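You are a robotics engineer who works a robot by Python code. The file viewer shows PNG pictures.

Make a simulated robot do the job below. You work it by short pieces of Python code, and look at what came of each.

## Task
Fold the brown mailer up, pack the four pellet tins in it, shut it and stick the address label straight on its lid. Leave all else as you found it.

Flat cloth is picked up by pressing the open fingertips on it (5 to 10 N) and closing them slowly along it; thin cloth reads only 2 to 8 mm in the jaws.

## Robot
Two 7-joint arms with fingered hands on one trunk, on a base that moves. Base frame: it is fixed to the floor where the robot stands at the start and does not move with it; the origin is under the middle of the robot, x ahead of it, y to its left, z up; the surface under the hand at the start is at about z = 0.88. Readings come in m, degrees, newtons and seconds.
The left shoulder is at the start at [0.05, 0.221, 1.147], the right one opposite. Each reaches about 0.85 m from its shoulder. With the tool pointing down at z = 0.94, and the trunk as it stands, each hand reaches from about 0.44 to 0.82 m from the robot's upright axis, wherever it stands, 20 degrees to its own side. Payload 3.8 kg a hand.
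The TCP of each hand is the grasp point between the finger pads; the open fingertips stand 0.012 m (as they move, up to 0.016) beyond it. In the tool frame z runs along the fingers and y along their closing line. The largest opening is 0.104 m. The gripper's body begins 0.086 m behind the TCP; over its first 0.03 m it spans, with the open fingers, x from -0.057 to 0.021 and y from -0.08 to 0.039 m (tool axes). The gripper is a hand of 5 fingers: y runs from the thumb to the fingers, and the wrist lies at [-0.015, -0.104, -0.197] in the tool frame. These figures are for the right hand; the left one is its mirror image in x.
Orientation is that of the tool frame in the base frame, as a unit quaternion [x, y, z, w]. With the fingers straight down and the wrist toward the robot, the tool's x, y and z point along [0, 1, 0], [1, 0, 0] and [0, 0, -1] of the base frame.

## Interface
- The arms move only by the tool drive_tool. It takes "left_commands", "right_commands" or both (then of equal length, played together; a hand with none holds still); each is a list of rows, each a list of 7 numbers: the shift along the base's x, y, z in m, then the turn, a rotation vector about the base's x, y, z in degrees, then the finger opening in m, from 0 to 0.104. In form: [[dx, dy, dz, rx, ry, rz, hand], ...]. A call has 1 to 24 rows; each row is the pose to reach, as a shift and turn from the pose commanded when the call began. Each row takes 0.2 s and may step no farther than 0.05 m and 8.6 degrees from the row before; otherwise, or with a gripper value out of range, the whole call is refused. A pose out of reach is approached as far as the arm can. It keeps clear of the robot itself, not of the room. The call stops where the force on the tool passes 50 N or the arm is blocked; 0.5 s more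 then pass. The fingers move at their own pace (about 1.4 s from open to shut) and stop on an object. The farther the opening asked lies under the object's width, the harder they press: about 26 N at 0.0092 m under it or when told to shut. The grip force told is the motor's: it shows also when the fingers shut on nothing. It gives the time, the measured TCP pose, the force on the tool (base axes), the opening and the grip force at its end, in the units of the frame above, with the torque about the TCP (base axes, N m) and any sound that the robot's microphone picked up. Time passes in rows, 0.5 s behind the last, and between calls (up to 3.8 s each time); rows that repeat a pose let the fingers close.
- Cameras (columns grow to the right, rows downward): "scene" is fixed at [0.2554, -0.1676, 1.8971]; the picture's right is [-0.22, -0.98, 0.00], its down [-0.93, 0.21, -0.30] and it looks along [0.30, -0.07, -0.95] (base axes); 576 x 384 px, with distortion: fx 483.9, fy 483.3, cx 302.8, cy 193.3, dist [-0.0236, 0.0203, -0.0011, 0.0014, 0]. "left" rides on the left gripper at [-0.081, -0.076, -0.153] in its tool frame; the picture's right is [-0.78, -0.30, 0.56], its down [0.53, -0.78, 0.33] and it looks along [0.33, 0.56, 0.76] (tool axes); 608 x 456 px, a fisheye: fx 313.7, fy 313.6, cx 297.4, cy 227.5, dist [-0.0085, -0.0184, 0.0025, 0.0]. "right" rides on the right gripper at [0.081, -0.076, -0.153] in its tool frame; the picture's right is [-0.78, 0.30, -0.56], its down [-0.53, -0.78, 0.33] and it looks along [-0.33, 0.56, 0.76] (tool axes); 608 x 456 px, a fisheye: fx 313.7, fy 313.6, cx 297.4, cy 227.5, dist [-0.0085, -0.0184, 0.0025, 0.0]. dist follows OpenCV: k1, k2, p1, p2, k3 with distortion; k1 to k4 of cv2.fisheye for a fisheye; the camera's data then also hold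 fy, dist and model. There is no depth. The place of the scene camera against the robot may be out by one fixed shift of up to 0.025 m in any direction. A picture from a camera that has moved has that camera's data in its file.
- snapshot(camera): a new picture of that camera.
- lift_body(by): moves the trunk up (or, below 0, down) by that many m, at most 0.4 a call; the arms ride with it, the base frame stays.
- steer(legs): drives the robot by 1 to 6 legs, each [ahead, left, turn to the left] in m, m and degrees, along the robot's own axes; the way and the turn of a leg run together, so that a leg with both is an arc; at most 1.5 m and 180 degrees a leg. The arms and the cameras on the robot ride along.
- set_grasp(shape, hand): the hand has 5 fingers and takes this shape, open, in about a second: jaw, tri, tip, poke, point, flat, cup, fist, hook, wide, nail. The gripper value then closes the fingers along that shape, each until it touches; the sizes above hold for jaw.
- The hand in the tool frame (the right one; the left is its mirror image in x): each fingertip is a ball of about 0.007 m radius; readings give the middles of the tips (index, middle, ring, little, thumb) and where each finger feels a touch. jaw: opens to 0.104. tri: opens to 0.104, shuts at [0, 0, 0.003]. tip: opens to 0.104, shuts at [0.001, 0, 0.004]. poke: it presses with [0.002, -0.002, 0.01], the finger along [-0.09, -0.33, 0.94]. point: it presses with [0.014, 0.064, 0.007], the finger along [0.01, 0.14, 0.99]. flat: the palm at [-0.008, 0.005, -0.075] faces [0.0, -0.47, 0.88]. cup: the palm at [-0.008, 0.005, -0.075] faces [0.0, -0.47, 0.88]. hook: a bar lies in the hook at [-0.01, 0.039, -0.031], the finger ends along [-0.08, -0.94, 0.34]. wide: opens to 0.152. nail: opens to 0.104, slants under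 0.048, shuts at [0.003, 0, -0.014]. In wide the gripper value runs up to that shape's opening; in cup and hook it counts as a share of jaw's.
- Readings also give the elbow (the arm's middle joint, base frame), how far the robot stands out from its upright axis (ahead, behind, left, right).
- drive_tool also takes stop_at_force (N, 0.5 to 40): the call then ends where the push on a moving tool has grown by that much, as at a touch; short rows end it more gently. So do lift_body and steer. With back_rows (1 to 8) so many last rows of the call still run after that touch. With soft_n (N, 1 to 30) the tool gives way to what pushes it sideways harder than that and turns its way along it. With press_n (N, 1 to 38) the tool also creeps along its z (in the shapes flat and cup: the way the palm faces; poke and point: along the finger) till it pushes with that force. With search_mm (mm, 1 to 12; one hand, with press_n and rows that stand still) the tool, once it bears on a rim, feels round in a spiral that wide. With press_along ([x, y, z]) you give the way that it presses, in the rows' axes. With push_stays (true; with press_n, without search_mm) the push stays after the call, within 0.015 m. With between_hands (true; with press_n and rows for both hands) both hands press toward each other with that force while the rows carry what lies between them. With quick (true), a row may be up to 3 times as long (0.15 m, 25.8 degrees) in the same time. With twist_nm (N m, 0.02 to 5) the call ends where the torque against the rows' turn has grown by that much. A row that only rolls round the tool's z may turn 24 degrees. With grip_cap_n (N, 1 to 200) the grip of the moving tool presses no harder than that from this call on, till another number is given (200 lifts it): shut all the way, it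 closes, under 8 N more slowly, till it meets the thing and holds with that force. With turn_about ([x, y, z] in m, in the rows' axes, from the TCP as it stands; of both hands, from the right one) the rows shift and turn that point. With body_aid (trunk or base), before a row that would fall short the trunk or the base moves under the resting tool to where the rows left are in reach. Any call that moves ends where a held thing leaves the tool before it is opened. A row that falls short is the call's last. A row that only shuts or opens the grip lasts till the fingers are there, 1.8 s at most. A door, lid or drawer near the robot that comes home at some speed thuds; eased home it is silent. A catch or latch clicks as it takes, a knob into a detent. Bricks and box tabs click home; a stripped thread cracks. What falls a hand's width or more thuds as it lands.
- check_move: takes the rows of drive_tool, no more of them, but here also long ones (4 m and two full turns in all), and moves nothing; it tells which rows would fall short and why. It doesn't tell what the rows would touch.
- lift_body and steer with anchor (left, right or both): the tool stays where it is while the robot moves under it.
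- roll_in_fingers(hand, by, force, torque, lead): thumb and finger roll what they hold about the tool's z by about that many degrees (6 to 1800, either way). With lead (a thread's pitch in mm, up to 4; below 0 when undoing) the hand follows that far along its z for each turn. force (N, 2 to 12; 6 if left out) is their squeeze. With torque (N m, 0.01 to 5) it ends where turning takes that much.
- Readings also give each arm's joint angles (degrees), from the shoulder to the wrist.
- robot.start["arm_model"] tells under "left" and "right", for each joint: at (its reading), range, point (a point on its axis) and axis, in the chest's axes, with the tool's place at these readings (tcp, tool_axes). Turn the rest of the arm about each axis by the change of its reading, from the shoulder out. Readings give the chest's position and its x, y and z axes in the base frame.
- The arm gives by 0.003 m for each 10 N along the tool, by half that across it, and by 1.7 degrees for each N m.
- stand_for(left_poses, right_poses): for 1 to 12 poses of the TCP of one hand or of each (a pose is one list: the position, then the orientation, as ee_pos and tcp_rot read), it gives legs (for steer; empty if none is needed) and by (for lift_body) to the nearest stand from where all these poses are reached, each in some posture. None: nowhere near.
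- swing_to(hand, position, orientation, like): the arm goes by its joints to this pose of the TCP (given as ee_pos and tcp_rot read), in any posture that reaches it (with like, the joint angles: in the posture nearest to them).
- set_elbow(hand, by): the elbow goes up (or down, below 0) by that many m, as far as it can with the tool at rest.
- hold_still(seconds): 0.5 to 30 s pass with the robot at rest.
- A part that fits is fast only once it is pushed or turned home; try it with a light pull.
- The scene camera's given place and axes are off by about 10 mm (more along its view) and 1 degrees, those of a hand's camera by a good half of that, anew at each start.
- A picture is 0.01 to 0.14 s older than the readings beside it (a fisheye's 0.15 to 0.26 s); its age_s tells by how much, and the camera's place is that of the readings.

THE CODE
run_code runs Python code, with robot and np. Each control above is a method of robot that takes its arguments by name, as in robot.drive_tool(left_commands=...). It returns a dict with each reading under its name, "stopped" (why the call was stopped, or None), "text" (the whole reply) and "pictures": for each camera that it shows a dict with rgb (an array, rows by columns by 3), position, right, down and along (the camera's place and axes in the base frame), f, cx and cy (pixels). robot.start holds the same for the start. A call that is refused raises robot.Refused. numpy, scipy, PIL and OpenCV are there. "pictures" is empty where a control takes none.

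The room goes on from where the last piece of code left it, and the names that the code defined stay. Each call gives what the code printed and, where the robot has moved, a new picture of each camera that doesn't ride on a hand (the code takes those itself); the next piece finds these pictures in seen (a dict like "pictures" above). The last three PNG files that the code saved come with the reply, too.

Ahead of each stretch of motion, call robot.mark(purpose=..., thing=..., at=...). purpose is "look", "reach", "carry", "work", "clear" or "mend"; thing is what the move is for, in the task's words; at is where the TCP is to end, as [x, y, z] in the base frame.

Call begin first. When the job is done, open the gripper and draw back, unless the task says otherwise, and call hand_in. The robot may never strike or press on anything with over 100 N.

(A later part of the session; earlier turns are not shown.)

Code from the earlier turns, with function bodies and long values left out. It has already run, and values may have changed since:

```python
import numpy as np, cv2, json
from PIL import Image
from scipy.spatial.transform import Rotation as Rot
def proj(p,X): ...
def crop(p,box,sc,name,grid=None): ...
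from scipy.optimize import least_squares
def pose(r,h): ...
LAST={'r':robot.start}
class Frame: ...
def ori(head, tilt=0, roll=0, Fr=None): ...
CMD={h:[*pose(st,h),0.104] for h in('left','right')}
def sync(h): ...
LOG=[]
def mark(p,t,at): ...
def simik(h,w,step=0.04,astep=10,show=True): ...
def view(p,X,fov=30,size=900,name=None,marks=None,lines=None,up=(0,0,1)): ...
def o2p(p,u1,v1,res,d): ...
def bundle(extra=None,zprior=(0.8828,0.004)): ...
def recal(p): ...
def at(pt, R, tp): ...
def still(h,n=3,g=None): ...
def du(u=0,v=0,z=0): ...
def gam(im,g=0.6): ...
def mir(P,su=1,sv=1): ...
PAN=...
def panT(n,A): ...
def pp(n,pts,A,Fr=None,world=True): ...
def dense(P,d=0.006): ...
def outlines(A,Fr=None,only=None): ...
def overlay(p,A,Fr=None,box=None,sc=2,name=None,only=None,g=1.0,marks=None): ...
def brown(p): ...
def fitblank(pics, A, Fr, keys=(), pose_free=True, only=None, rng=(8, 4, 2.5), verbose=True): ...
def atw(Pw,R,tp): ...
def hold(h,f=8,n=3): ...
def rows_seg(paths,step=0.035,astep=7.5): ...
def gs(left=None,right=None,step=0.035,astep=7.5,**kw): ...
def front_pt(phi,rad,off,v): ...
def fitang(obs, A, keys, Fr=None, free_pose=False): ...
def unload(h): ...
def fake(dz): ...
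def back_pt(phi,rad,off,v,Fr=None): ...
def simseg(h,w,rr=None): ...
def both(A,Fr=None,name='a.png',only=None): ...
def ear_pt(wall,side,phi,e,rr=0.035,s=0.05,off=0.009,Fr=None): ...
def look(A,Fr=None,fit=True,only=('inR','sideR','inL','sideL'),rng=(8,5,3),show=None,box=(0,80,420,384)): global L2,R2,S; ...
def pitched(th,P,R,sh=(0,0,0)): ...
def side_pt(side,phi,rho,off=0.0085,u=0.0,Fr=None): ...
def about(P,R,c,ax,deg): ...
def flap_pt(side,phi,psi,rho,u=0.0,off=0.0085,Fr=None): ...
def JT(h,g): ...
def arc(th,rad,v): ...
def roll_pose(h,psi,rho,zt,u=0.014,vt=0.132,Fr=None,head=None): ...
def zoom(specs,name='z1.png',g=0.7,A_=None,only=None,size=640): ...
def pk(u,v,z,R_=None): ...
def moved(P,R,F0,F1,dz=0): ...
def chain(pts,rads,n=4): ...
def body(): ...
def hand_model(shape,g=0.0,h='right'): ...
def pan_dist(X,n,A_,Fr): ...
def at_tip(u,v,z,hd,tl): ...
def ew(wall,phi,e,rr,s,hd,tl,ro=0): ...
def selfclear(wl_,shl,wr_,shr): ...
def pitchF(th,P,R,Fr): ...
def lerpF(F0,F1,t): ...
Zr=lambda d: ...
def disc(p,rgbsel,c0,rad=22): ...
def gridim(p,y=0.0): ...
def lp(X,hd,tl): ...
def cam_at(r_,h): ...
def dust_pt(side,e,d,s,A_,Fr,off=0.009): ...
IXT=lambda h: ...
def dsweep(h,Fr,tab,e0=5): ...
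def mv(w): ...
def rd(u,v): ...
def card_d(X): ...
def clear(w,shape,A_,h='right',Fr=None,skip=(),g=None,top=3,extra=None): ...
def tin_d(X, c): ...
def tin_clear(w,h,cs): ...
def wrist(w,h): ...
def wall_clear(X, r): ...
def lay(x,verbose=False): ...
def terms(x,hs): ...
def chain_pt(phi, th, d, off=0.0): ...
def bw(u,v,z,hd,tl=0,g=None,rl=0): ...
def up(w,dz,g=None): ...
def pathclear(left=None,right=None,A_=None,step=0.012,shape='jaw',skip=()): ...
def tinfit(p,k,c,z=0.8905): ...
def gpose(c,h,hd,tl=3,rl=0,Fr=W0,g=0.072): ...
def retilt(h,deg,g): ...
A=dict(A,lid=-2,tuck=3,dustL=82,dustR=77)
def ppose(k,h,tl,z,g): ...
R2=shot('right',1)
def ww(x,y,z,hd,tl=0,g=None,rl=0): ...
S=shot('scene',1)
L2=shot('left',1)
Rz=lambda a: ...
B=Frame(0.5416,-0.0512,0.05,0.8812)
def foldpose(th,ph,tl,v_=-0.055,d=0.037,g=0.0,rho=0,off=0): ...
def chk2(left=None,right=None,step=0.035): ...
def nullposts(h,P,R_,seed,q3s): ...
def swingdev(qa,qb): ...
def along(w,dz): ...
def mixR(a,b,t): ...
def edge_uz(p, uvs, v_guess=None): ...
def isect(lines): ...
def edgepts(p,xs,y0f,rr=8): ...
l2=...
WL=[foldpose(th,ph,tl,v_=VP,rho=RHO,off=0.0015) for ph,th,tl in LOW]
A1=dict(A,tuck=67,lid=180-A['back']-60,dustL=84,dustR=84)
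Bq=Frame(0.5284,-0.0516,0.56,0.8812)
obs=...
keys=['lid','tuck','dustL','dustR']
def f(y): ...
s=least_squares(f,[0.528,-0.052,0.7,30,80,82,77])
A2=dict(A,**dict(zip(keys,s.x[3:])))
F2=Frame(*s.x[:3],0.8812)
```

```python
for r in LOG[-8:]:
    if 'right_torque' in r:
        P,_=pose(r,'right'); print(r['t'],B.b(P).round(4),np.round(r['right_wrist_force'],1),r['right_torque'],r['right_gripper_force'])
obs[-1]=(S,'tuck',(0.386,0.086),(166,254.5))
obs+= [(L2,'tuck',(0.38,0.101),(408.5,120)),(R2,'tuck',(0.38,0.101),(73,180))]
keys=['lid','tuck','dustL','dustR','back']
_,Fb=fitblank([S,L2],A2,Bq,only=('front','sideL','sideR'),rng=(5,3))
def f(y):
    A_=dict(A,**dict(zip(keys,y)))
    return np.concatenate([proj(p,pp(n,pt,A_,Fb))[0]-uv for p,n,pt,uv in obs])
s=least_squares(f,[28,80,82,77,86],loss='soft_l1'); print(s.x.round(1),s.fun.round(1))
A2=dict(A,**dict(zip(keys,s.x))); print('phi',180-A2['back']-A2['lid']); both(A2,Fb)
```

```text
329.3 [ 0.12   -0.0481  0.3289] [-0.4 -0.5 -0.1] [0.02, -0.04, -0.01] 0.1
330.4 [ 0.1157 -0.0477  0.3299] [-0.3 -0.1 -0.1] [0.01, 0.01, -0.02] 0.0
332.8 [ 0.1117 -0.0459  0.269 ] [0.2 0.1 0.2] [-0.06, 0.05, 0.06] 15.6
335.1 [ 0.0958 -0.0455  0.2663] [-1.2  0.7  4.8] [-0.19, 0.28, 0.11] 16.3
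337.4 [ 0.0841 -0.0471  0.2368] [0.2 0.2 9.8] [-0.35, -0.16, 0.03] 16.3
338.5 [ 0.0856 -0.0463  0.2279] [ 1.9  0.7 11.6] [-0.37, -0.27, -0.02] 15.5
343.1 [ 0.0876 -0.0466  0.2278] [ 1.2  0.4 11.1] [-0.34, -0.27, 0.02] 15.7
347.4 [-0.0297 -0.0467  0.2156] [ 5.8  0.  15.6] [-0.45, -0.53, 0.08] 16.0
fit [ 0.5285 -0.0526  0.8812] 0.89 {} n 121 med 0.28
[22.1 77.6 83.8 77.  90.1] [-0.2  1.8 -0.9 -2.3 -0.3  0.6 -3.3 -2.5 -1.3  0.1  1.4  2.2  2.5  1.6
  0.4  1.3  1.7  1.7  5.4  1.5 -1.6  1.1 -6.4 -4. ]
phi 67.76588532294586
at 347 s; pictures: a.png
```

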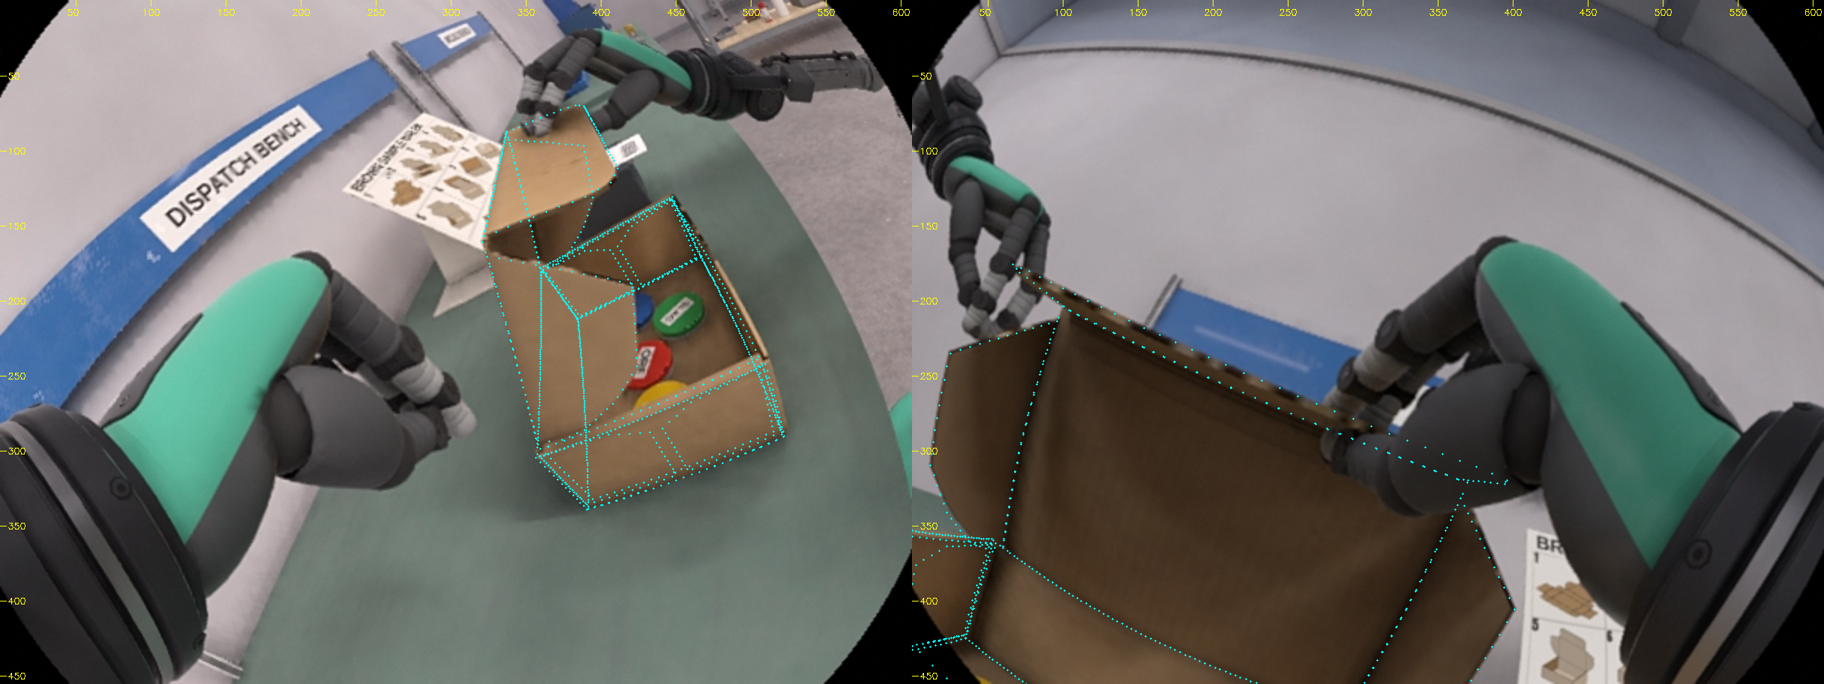

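```python
Bo=B; B=Frame(0.5285,-0.0526,0.89,0.8812)
def ST(ph,th,bk=None,dl=82,dr=77):
    bk=bk if bk is not None else 83.5
    return dict(A,back=bk,lid=180-bk-ph,tuck=th,dustL=dl,dustR=dr)
def cpt(A_,d,off=0.0):
    ph=180-A_['back']-A_['lid']; th=A_['tuck']; bk=np.radians(A_['back'])
    Hh=np.array([0.079+0.078*np.cos(bk),0.078*np.sin(bk)]); e1=np.array([-np.cos(np.radians(ph)),np.sin(np.radians(ph))]); a=np.radians(ph-th)
    return Hh+0.1545*e1+d*np.array([-np.cos(a),np.sin(a)])+off*np.array([np.sin(a),np.cos(a)])
def lpt(A_,r_,depth=0.0):
    ph=np.radians(180-A_['back']-A_['lid']); bk=np.radians(A_['back'])
    return np.array([0.079+0.078*np.cos(bk),0.078*np.sin(bk)])+r_*np.array([-np.cos(ph),np.sin(ph)])-depth*np.array([np.sin(ph),np.cos(ph)])
def Rr_(tl,rho,hd=0): return ori(hd,tl,0,B)@Rot.from_euler('y',rho,degrees=True).as_matrix()
def bq(q,v_,R_,g,tool=(0,0,0.004)): return (atw(B.w(np.array([q[0],v_,q[1]])),R_,np.array(tool,float)),R_,g)
def touch(w,dirw,panel,A_,h,shape='jaw',back=0.03,pen=0.0):
    o,nm=hand_model(shape,w[2],h); dirw=np.array(dirw,float)/np.linalg.norm(dirw)
    for s_ in np.arange(-back,0.04,0.0005):
        P=w[0]+dirw*s_; dd=pan_dist(P+o[:,:3]@w[1].T,panel,A_,B)-o[:,3]
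        if dd.min()<0: break
    i=dd.argmin(); return (P+dirw*pen,w[1],w[2]),str(nm[i]),B.b(P+w[1]@o[i,:3]).round(3)
vp=B.b(CMD['right'][0])[1]+0.0015; print(vp)
A0=ST(84,55)
ra=[bq(cpt(ST(73,68,88),0.037,0.0015),vp,Rr_(77,22),0.0),bq(cpt(ST(79,59,85),0.040,0.0015),vp,Rr_(73,22),0.028),bq(cpt(ST(82,57,84),0.06,0.0),vp,Rr_(70,23),0.034),
    bq(cpt(ST(82,59,84),0.10,0.0),vp-0.012,Rr_(68,24),0.03),bq((-0.04,0.235),-0.115,Rr_(64,27),0.012),bq((-0.02,0.18),-0.16,Rr_(60,30),0.0),bq((0.02,0.155),-0.155,Rr_(58,32),0.0)]
RF=Rr_(58,32); fl=[]
for ph,bk in[(84,83.5),(76,86),(66,89),(57,90),(48,90)]:
    A_=ST(ph,64,bk,84,93); w,n_,c_=touch(bq(lpt(A_,0.078,0.047),-0.125,RF,0.0),B.R@[0,1,0],'dustR',A_,'right'); fl.append(w)
    wl_,nl,cl=touch(bq(cpt(A_,0.03),0.06,ori(-80,30,0,B),0.0),[0,0,-1],'tuck',A_,'left')
    print(ph,'R',B.b(w[0]).round(3),n_,clear(w,'jaw',A_,'right',B,top=4)[1:],'\n   L',B.b(wl_[0]).round(3),nl,cl,clear(wl_,'jaw',A_,'left',B,top=3)[1:],selfclear(wl_,'jaw',w,'jaw'))
for w in ra: print(B.b(w[0]).round(3),clear(w,'jaw',A0,'right',B,top=3))
print(chk2(right=ra+fl)); simseg('right',ra+fl)
```

```text
-0.04335944544406724
84 R [ 0.03  -0.126  0.152] tip0 [(36, 'lid', 'tip1'), (46, 'tuck', 'fing0'), (53, 'topR', 'thtip')] 
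   L [0.043 0.062 0.259] thtip [0.042 0.067 0.252] [(22, 'lid', 'tip2'), (47, 'dustL', 'thtip')] (181, 'tip0', 'fing0')
76 R [ 0.017 -0.126  0.144] tip0 [(36, 'lid', 'tip1'), (44, 'tuck', 'fing0'), (46, 'sideR', 'thtip')] 
   L [0.017 0.062 0.251] thtip [0.016 0.067 0.244] [(18, 'lid', 'tip2'), (46, 'dustL', 'thtip')] (181, 'tip0', 'fing0')
66 R [ 0.003 -0.127  0.132] tip0 [(32, 'lid', 'tip0'), (34, 'topR', 'thtip'), (35, 'sideR', 'thtip')] 
   L [-0.013  0.062  0.237] thtip [-0.014  0.067  0.23 ] [(12, 'lid', 'tip2'), (44, 'dustL', 'thumb')] (182, 'tip0', 'fing0')
57 R [-0.006 -0.127  0.12 ] tip0 [(22, 'topR', 'thtip'), (23, 'sideR', 'thtip'), (25, 'inR', 'thtip')] 
   L [-0.035  0.062  0.22 ] thtip [-0.036  0.067  0.214] [(7, 'lid', 'tip2'), (42, 'dustL', 'thumb')] (182, 'tip0', 'fing0')
48 R [-0.011 -0.127  0.106] tip0 [(10, 'sideR', 'thtip'), (10, 'topR', 'thtip'), (13, 'inR', 'thtip')] 
   L [-0.054  0.062  0.201] thtip [-0.055  0.067  0.194] [(3, 'lid', 'tip2'), (39, 'dustL', 'thumb')] (182, 'tip1', 'fing0')
[-0.004 -0.045  0.231] [(6, 'tuck', 'fing2'), (49, 'dustR', 'tip3'), (57, 'lid', 'tip2')]
[ 0.016 -0.045  0.246] [(-4, 'tuck', 'tip0'), (43, 'lid', 'tip2'), (57, 'dustR', 'tip3')]
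[ 0.008 -0.045  0.257] [(6, 'tuck', 'tip0'), (56, 'lid', 'tip2'), (71, 'dustR', 'tip3')]
[-0.03  -0.057  0.271] [(19, 'tuck', 'tip2'), (92, 'lid', 'tip2'), (94, 'dustR', 'thtip')]
[-0.043 -0.117  0.237] [(45, 'tuck', 'tip1'), (54, 'dustR', 'tip2'), (95, 'lid', 'tip2')]
[-0.023 -0.162  0.182] [(30, 'dustR', 'tip0'), (79, 'tuck', 'fing0'), (93, 'sideR', 'thtip')]
[ 0.017 -0.157  0.157] [(14, 'dustR', 'tip0'), (59, 'label', 'body'), (61, 'lid', 'tip0')]
every row is in reach
[-0.004 -0.045  0.231] [ -4.  10. -15. 125. -16.   1.  30.] 0.0000 0.0 elb [ 0.036 -0.29   0.943] ws 0.342
[ 0.016 -0.045  0.246] [  2.  13. -17. 125. -13.  -9.  32.] 0.0000 0.0 elb [ 0.068 -0.303  0.946] ws 0.342
[ 0.008 -0.045  0.257] [  3.  16. -17. 128.  -9. -15.  33.] 0.0000 0.0 elb [ 0.074 -0.319  0.95 ] ws 0.324
[-0.03  -0.057  0.271] [ -2.  21. -15. 138.  -6. -20.  34.] 0.0000 0.0 elb [ 0.05  -0.344  0.956] ws 0.280
[-0.043 -0.117  0.237] [-12.  35.  -3. 138.   4. -11.  41.] 0.0000 0.0 elb [ 0.009 -0.41   0.993] ws 0.281
[-0.023 -0.162  0.182] [-14.  44.  -0. 126.  10.   1.  47.] 0.0000 0.0 elb [ 0.01  -0.447  1.022] ws 0.334
[ 0.017 -0.157  0.157] [ -2.  45. -10. 116.  11.   3.  49.] 0.0000 0.0 elb [ 0.052 -0.448  1.021] ws 0.380
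[ 0.03  -0.126  0.152] [  2.  40. -15. 114.   9.   0.  46.] 0.0000 0.0 elb [ 0.07  -0.427  1.003] ws 0.388
[ 0.017 -0.126  0.144] [ -1.  39. -13. 116.   8.   1.  46.] 0.0000 0.0 elb [ 0.055 -0.425  1.001] ws 0.381
[ 0.003 -0.127  0.132] [ -5.  38. -12. 117.   7.   3.  45.] 0.0000 0.0 elb [ 0.039 -0.422  0.999] ws 0.377
[-0.006 -0.127  0.12 ] [ -8.  38. -11. 117.   6.   5.  44.] 0.0000 0.0 elb [ 0.029 -0.418  0.996] ws 0.378
[-0.011 -0.127  0.106] [ -9.  37. -11. 115.   6.   7.  43.] 0.0000 0.0 elb [ 0.022 -0.415  0.994] ws 0.382
at 347 s; pictures: scene
```

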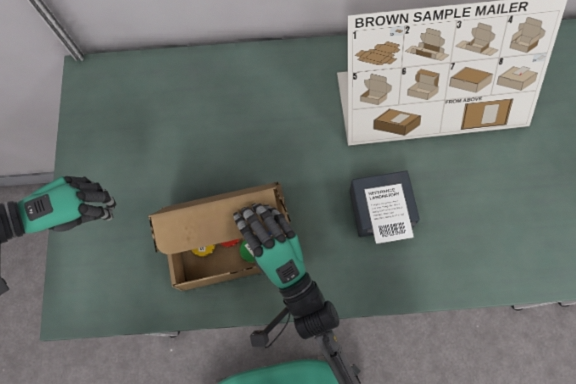

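```python
l0=B.b(CMD['left'][0]); print(l0)
la=[bw(l0[0],l0[1],l0[2]+0.006,-78,28,0.0),bw(l0[0],l0[1]-0.002,0.212,-78,29),bw(0.05,0.185,0.23,-79,30),bw(0.05,0.175,0.255,-80,30),bw(0.05,0.14,0.285,-80,30),bw(0.048,0.09,0.291,-80,30),bw(0.046,0.062,0.288,-80,30)]
pathclear(left=la,A_=A0)
mark('mend','right dust flap caught on the side wall',ra[-1][0])
r=gs(left=la,right=ra,step=[0.008,0.009,0.01,0.02,0.03,0.03,0.022])
F_=look(A0,B,only=('front','sideL','sideR'),box=(60,100,400,330))
```

```text
[0.0509 0.1907 0.195 ]
left 19 [(21, 'tuck', 'thtip', 18), (47, 'lid', 'tip1', 8), (49, 'dustL', 'tip0', 0), (126, 'topL', 'tip0', 0), (127, 'sideL', 'tip0', 0), (128, 'earBL', 'tip0', 0), (173, 'dustR', 'tip0', 18)]
self (115, 'tip0', 'tip0', 18)
t 352.7 stopped: None
  left box [0.0478 0.0646 0.2854] err [ 1.7686  2.593  -2.6   ] ang 0.6 F [ 0.1953 -0.3031  0.1   ] w 0.0 gf 19.9 q [60.2, 21.6, -23.2, 81.7, 90.8, -80.4, -41.8]
  right box [ 0.017  -0.1558  0.1554] err [-0.1617  1.3347 -1.3976] ang 0.2 F [ 0.5937 -0.4093 -1.2   ] w 0.0 gf 16.0 q [-2.4, 44.5, -10.2, 115.7, 8.8, 3.1, 50.3]
  | left joints allow a turn about the tool's z of: [70.0, -220.0]
  | right joints allow a turn about the tool's z of: [70.0, -270.0]
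fit [ 0.531  -0.0513  0.8812] 0.05 {} n 114 med 0.19
at 353 s; pictures: scene, a.png, b.png
```

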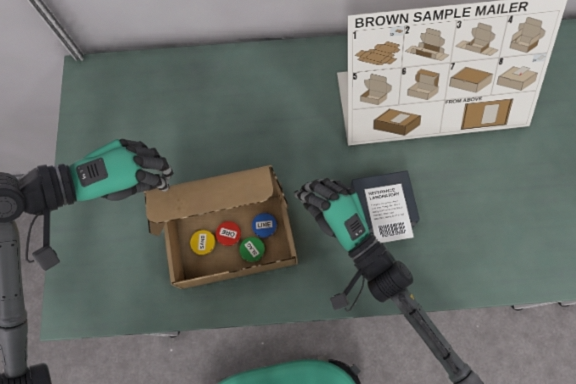

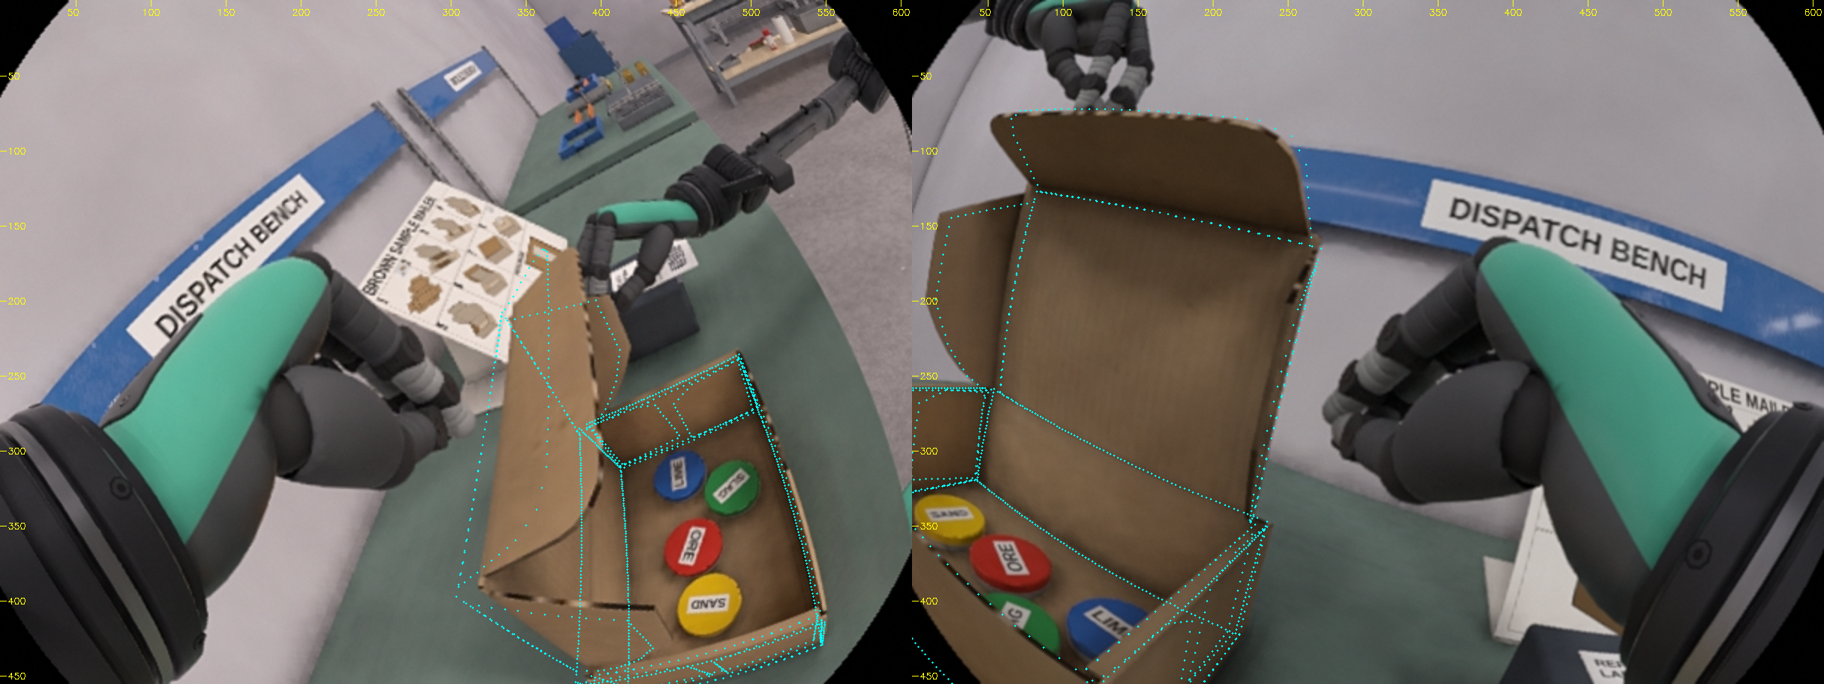

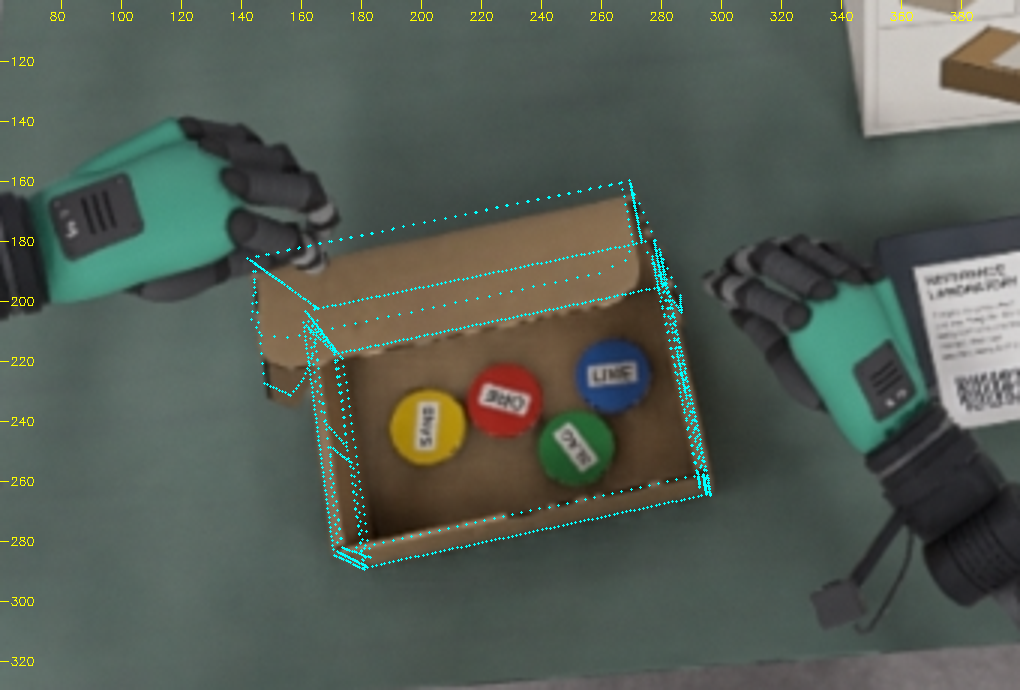

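```python
def fitpts(obs,A_,Fr,keys):
    def f(y):
        A3=dict(A_,**dict(zip(keys,y))); return np.concatenate([proj(p,pp(n,pt,A3,Fr))[0]-uv for p,n,pt,uv in obs])
    s=least_squares(f,[A_[k] for k in keys],loss='soft_l1'); A3=dict(A_,**dict(zip(keys,map(float,s.x)))); print({k:round(A3[k],1) for k in keys},'phi %.1f'%(180-A3['back']-A3['lid']),s.fun.round(1)); return A3
_,Fb=fitblank([S,L2],A0,F_,only=('front','sideL','sideR'),rng=(5,3))
B=Frame(0.5305,-0.0517,0.3,0.8812)
obs=[(S,'tuck',(0.3125,-0.1075),(268.7,165.3)),(S,'tuck',(0.38,-0.101),(272.3,192.3)),(S,'dustL',(0.281,0.181),(148.7,232.3)),(L2,'tuck',(0.3125,0.1075),(319.7,386.3)),(L2,'dustL',(0.281,0.181),(436.3,405)),(L2,'tuck',(0.386,0.086),(400.3,320)),
(R2,'dustL',(0.281,0.181),(18.3,141.7)),(R2,'tuck',(0.38,0.101),(52.3,82.3)),(R2,'tuck',(0.3125,-0.1075),(267.7,157)),(R2,'dustR',(0.281,-0.181),(253,201.7))]
A0=fitpts(obs,A0,B,['lid','tuck','dustL','dustR','back']); both(A0,B)
```

```text
fit [ 0.5307 -0.052   0.8812] 0.09 {} n 126 med 0.35
{'lid': 4.0, 'tuck': 65.4, 'dustL': 83.7, 'dustR': 77.0, 'back': 91.7} phi 84.3 [-0.8  0.4 -1.9  4.5  1.1  1.  -1.5  1.7 -1.6  0.2  0.2 -8.6  0.3 -0.8
 -1.3 -0.4 -4.   2.3 -0.   0.1]
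at 353 s; pictures: a.png
```

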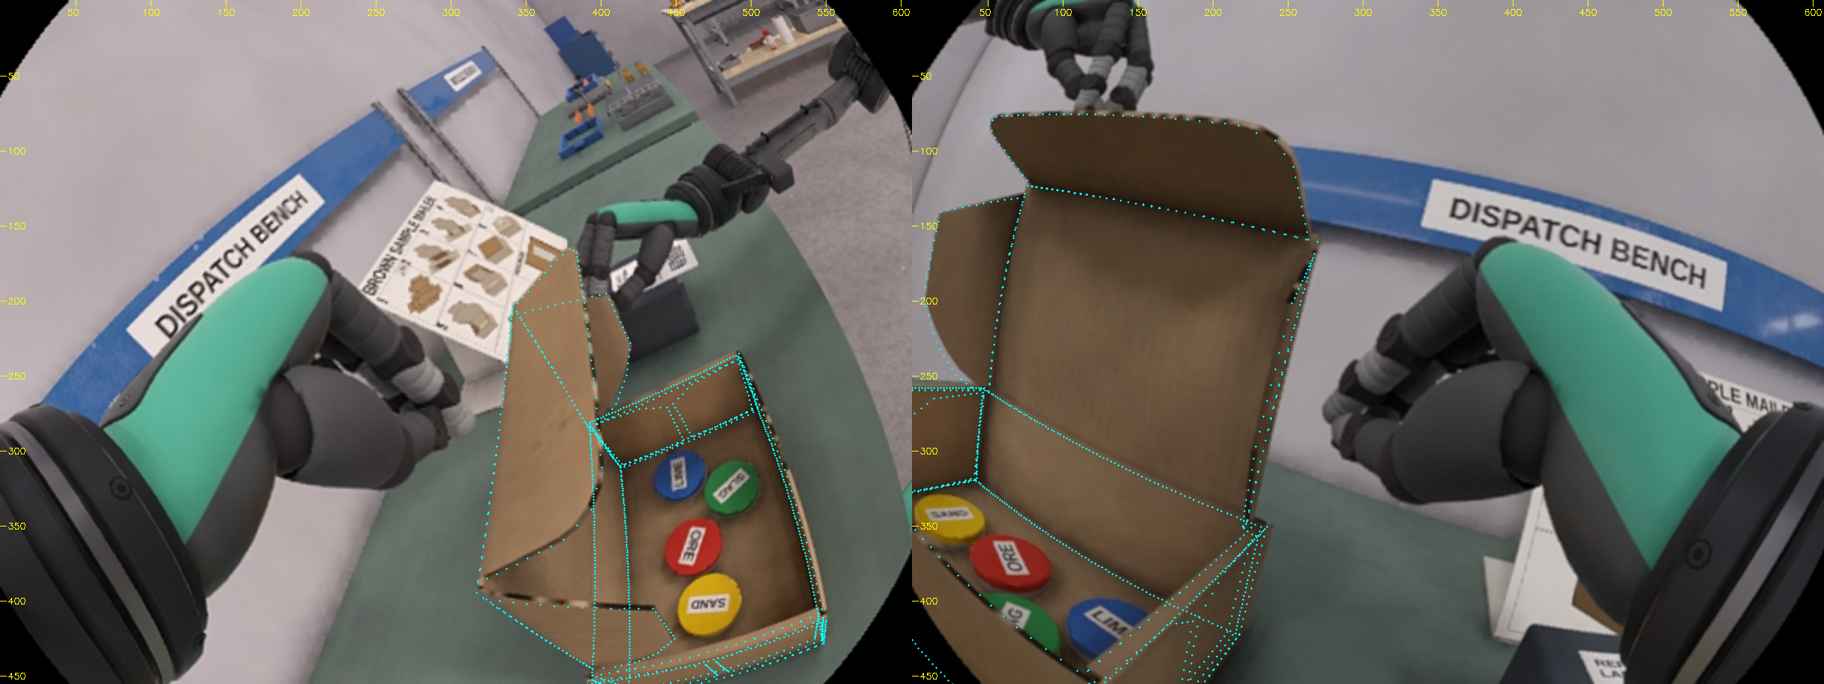

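```python
RF=Rr_(58,32); RL=ori(-80,26,0,B); fl=[]; lw=[]
for ph,bk,th in[(83,90,64),(76,90,67),(66,90,69),(57,90,70),(48,90,72)]:
    A_=ST(ph,th,bk,84,95); w,n_,c_=touch(bq(lpt(A_,0.08,0.045),-0.125,RF,0.0),B.R@[0,1,0],'dustR',A_,'right'); fl.append((w[0]+[0,0,0.002],w[1],0.0))
    wl_,nl,cl=touch(bq(cpt(A_,0.029),0.055,RL,0.0),[0,0,-1],'tuck',A_,'left'); lw.append(up(wl_,0.002))
    print(ph,'R',B.b(w[0]).round(3),n_,clear(w,'jaw',A_,'right',B,top=2)[1:],'   L',B.b(wl_[0]).round(3),nl,cl,clear(wl_,'jaw',A_,'left',B,top=2)[1:])
mark('work','right dust flap and lid of the mailer',lw[-1][0])
r=gs(left=[up(lw[0],0.002)],right=[fl[0]],step=0.01)
if not r['stopped']:
    r=gs(left=lw[1:],right=fl[1:],step=0.007,stop_at_force=7)
A1=ST(48,72,90,87,95)
F_=look(A1,B,only=('front','sideL','sideR'),box=(60,100,400,330))
```

```text
83 R [ 0.022 -0.125  0.154] tip0 [(34, 'lid', 'tip1')]    L [0.032 0.057 0.258] thtip [0.031 0.063 0.252] [(21, 'lid', 'tip2')]
76 R [ 0.013 -0.125  0.147] tip0 [(34, 'lid', 'tip1')]    L [0.013 0.057 0.249] thtip [0.012 0.063 0.243] [(15, 'lid', 'tip2')]
66 R [ 0.002 -0.125  0.135] tip0 [(30, 'lid', 'tip0')]    L [-0.013  0.057  0.234] thtip [-0.014  0.063  0.228] [(9, 'lid', 'tip2')]
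57 R [-0.005 -0.125  0.122] tip0 [(24, 'topR', 'thtip')]    L [-0.034  0.057  0.217] thtip [-0.035  0.063  0.211] [(3, 'lid', 'tip2')]
48 R [-0.011 -0.125  0.109] tip0 [(12, 'topR', 'thtip')]    L [-0.051  0.057  0.199] tip2 [-0.023  0.054  0.203] [(0, 'tuck', 'tip2')]
t 354.0 stopped: None
  left box [0.0344 0.0564 0.2596] err [ 1.9508 -0.296  -2.285 ] ang 0.3 F [ 0.1016  0.2995 -0.1   ] w 0.0 gf 19.7 q [58.2, 22.2, -25.3, 84.3, 89.0, -80.8, -41.2]
  right box [ 0.0214 -0.1256  0.1539] err [-0.264  -0.4957 -1.8172] ang 0.2 F [-0.0021 -0.4     0.5   ] w 0.0 gf 16.5 q [0.4, 38.8, -13.6, 116.4, 6.4, -1.1, 47.4]
  | left joints allow a turn about the tool's z of: [80.0, -220.0]
  | right joints allow a turn about the tool's z of: [50.0, -270.0]
t 357.7 stopped: stopped in row 13 (left hand): the force on the tool changed by as much as was asked; the commanded pose now lies on the row's line, as far along as the tool got
  left box [-0.0261  0.0592  0.2258] err [25.0743  2.6419 24.6843] ang 0.6 F [-0.401  -0.1979  3.9   ] w 0.0 gf 19.7 q [46.5, 28.9, -24.5, 101.7, 88.9, -76.5, -36.2]
  right box [-0.0043 -0.1259  0.1262] err [ 6.5934 -0.7252 15.0617] ang 0.2 F [-0.5989  0.2031  0.2   ] w 0.0 gf 16.5 q [-6.7, 36.7, -11.4, 117.3, 4.7, 3.0, 45.2]
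  | left_touch: [-, -, [0.0321, 0.0024, 0.0086], -, -]
  | left joints allow a turn about the tool's z of: [140.0, -190.0]
  | right joints allow a turn about the tool's z of: [50.0, -260.0]
  | stopped in row 13 (left hand): the force on the tool changed by as much as was asked; the commanded pose now lies on the row's line, as far along as the tool got
fit [ 0.5309 -0.0524  0.8812] 0.10 {} n 116 med 0.23
at 358 s; pictures: scene, a.png, b.png
```

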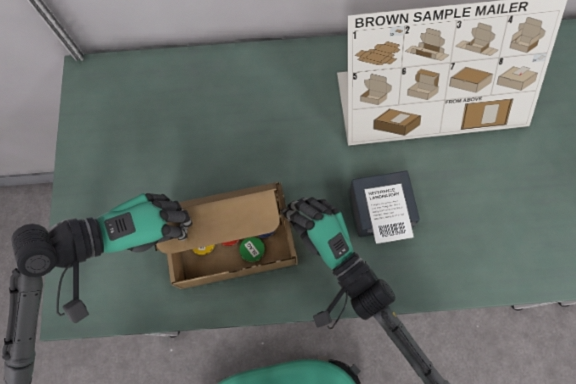

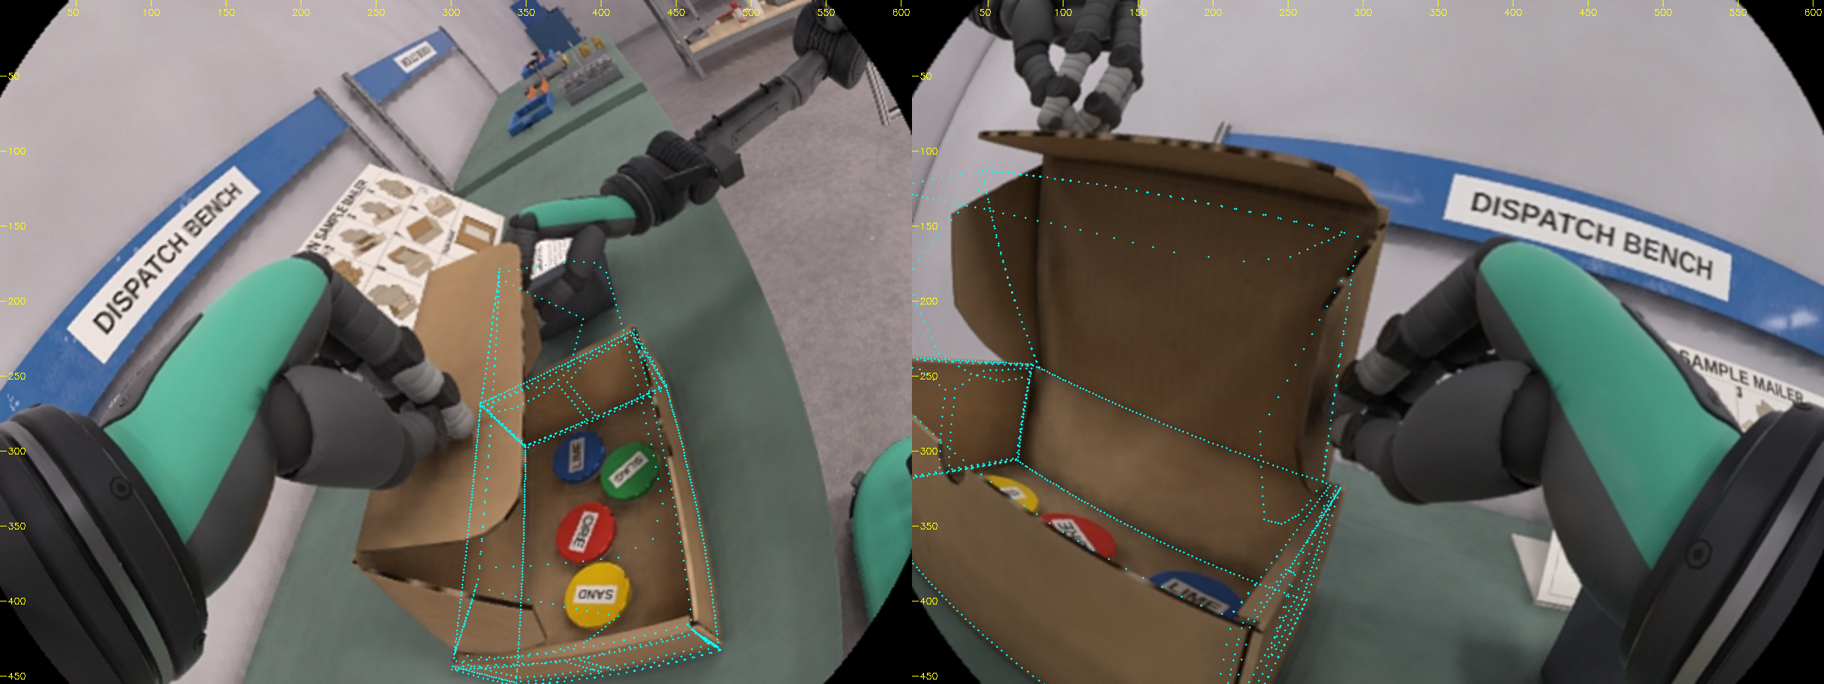

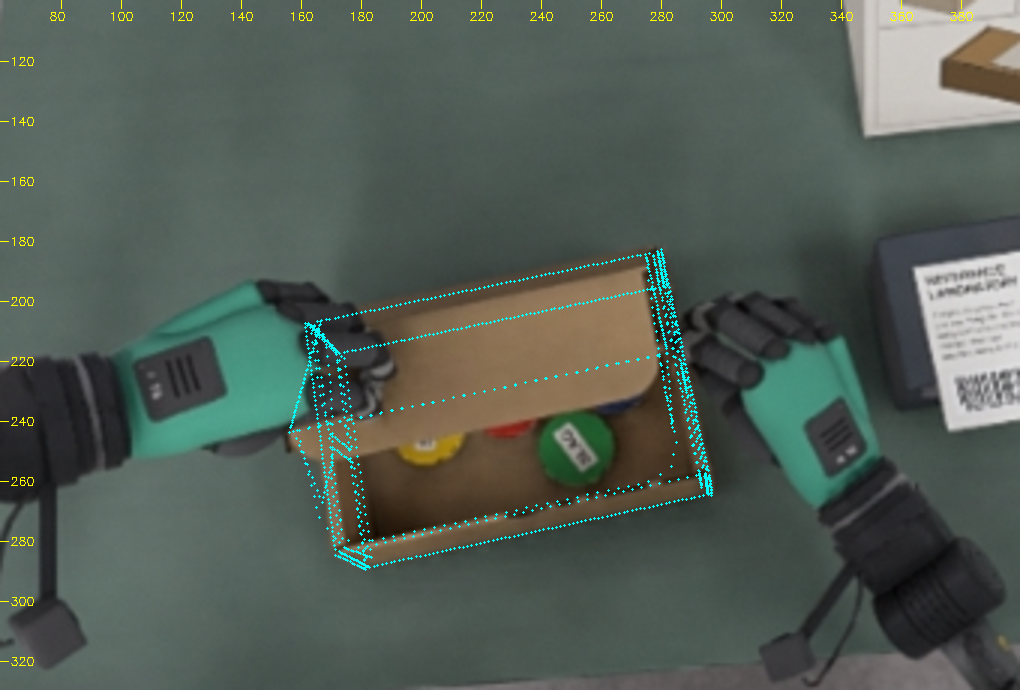

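```python
print(LAST['r']['left_torque'],LAST['r']['right_torque'])
B=Frame(0.5307,-0.052,0.15,0.8812)
obs=[(S,'tuck',(0.3125,-0.1075),(274.5,188.7)),(S,'tuck',(0.386,-0.086),(268,231)),(L2,'tuck',(0.3125,0.1075),(236,373.5)),(L2,'dustL',(0.281,0.181),(355.3,405)),
(R2,'dustL',(0.281,0.181),(26,141.7)),(R2,'dustL',(0.2265,0.181),(28.5,203)),(R2,'tuck',(0.38,0.101),(44.5,89)),(R2,'tuck',(0.3125,0.1075),(87,110)),(R2,'dustR',(0.281,-0.181),(274.7,204))]
A1=fitpts(obs,ST(66,75,90,85,90),B,['lid','tuck','dustL','dustR','back']); both(A1,B)
zoom([(R2,B.w(np.array([0.055,-0.118,0.085])),22),(L2,B.w(np.array([0.05,0.118,0.082])),18),(R2,B.w(np.array([0.055,0.118,0.082])),12)],'c.png')
for n in('dustL','dustR'):
    X=pp(n,PAN[n][3],A1,B,world=False); print(n,X.round(4).tolist())
```

```text
[0.01, -0.1, 0.0] [0.01, 0.02, 0.02]
{'lid': 23.5, 'tuck': 78.1, 'dustL': 85.9, 'dustR': 91.8, 'back': 89.6} phi 66.9 [-1.2  1.6  1.7  3.2 -0.2 -1.3 -1.  -0.   1.  -0.   0.  -1.3 -3.  -0.3
  2.6 -8.2 -0.2  1.5]
dustL [[0.0792, 0.1125, 0.0799], [0.0616, 0.1138, 0.0768], [0.043, 0.1149, 0.0797], [0.0152, 0.1163, 0.094], [-0.0101, 0.1174, 0.1153], [-0.0315, 0.1174, 0.1654], [0.0224, 0.1125, 0.2133]]
dustR [[0.0792, -0.1125, 0.0799], [0.0615, -0.112, 0.0767], [0.0429, -0.1115, 0.0797], [0.0151, -0.1108, 0.0939], [-0.0102, -0.1104, 0.1152], [-0.0316, -0.1104, 0.1654], [0.0224, -0.1125, 0.2133]]
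at 358 s; pictures: a.png, c.png
```

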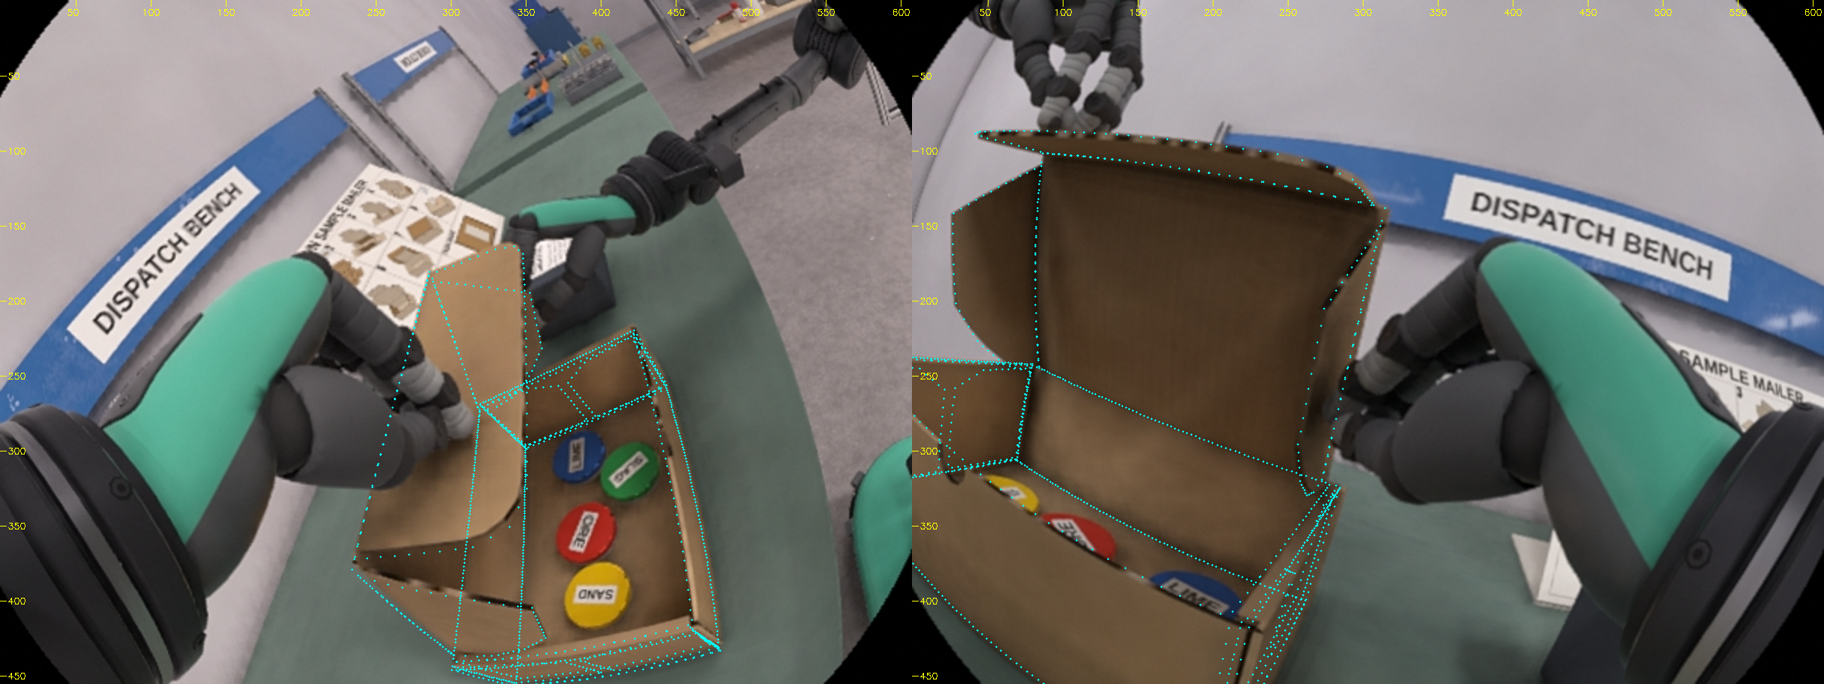

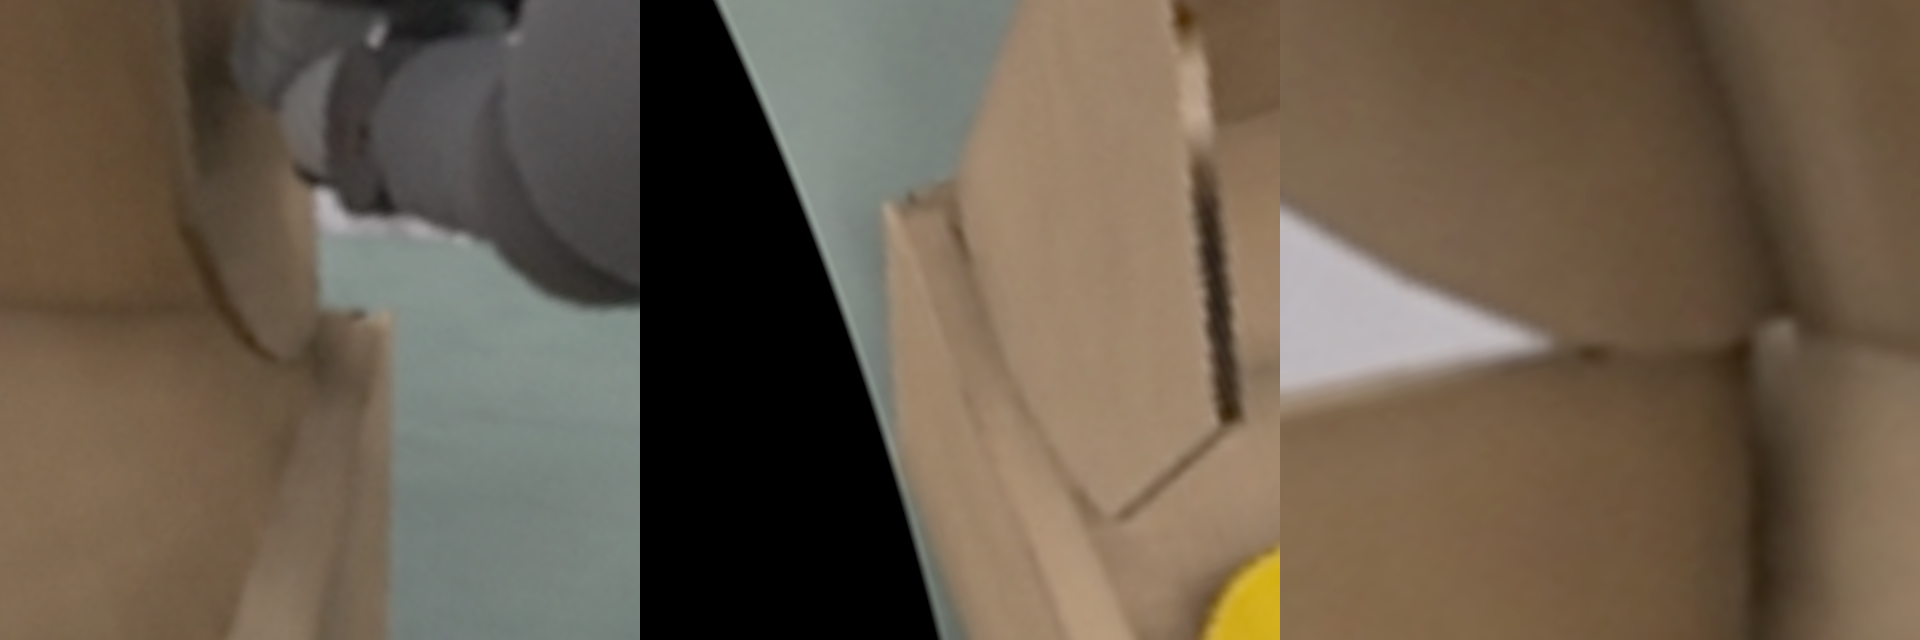

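```python
lw=[];fl=[]
for ph,bk,th in[(62,90,80),(55,90,80),(47,90,78)]:
    A_=ST(ph,th,bk,87,95); w,n_,c_=touch(bq(lpt(A_,0.08,0.045),-0.125,RF,0.0),B.R@[0,1,0],'dustR',A_,'right'); fl.append((w[0]+[0,0,0.002],w[1],0.0))
    wl_,nl,cl=touch(bq(cpt(A_,0.04),0.057,RL,0.0),[0,0,-1],'tuck',A_,'left'); lw.append(up(wl_,-0.002))
    print(ph,'R',B.b(w[0]).round(3),n_,clear(w,'jaw',A_,'right',B,top=2)[1:],'   L',B.b(wl_[0]).round(3),nl,cl,cpt(A_,0).round(3))
print(B.b(CMD['left'][0]).round(4),B.b(CMD['right'][0]).round(4))
mark('work','lid of the mailer',lw[-1][0])
r=gs(left=lw,right=fl,step=0.006,stop_at_force=8)
A1=ST(47,78,90,87,95)
F_=look(A1,B,only=('front','sideL','sideR'),box=(60,100,400,330))
print(LAST['r']['left_torque'])
```

```text
62 R [-0.001 -0.125  0.129] tip0 [(28, 'lid', 'fing0')]    L [-0.032  0.059  0.218] thtip [-0.033  0.065  0.212] [0.006 0.214]
55 R [-0.007 -0.125  0.12 ] tip0 [(22, 'sideR', 'thtip')]    L [-0.046  0.059  0.208] tip2 [-0.018  0.056  0.211] [-0.01   0.205]
47 R [-0.011 -0.125  0.108] tip0 [(11, 'sideR', 'thtip')]    L [-0.061  0.059  0.195] tip2 [-0.033  0.056  0.198] [-0.026  0.191]
[-0.0264  0.0595  0.2258] [-0.0041 -0.1256  0.1262]
t 360.2 stopped: None
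  left box [-0.06    0.0563  0.1913] err [ 1.018  -2.4662 -1.6878] ang 0.3 F [-0.8989  0.4024  2.2   ] w 0.0 gf 20.0 q [37.6, 31.8, -23.6, 109.7, 88.0, -73.2, -35.9]
  right box [-0.0109 -0.1244  0.1103] err [0.4143 0.7565 0.684 ] ang 0.4 F [0.2003 0.0995 0.9   ] w 0.0 gf 16.0 q [-8.6, 35.7, -11.4, 116.3, 3.9, 5.1, 43.9]
  | left_touch: [-, -, [0.0321, 0.0023, 0.0075], -, -]
  | left joints allow a turn about the tool's z of: [150.0, -110.0]
  | right joints allow a turn about the tool's z of: [50.0, -260.0]
fit [ 0.5307 -0.0532  0.8812] 0.32 {} n 117 med 0.23
[0.04, -0.06, -0.01]
at 360 s; pictures: scene, a.png, b.png
```

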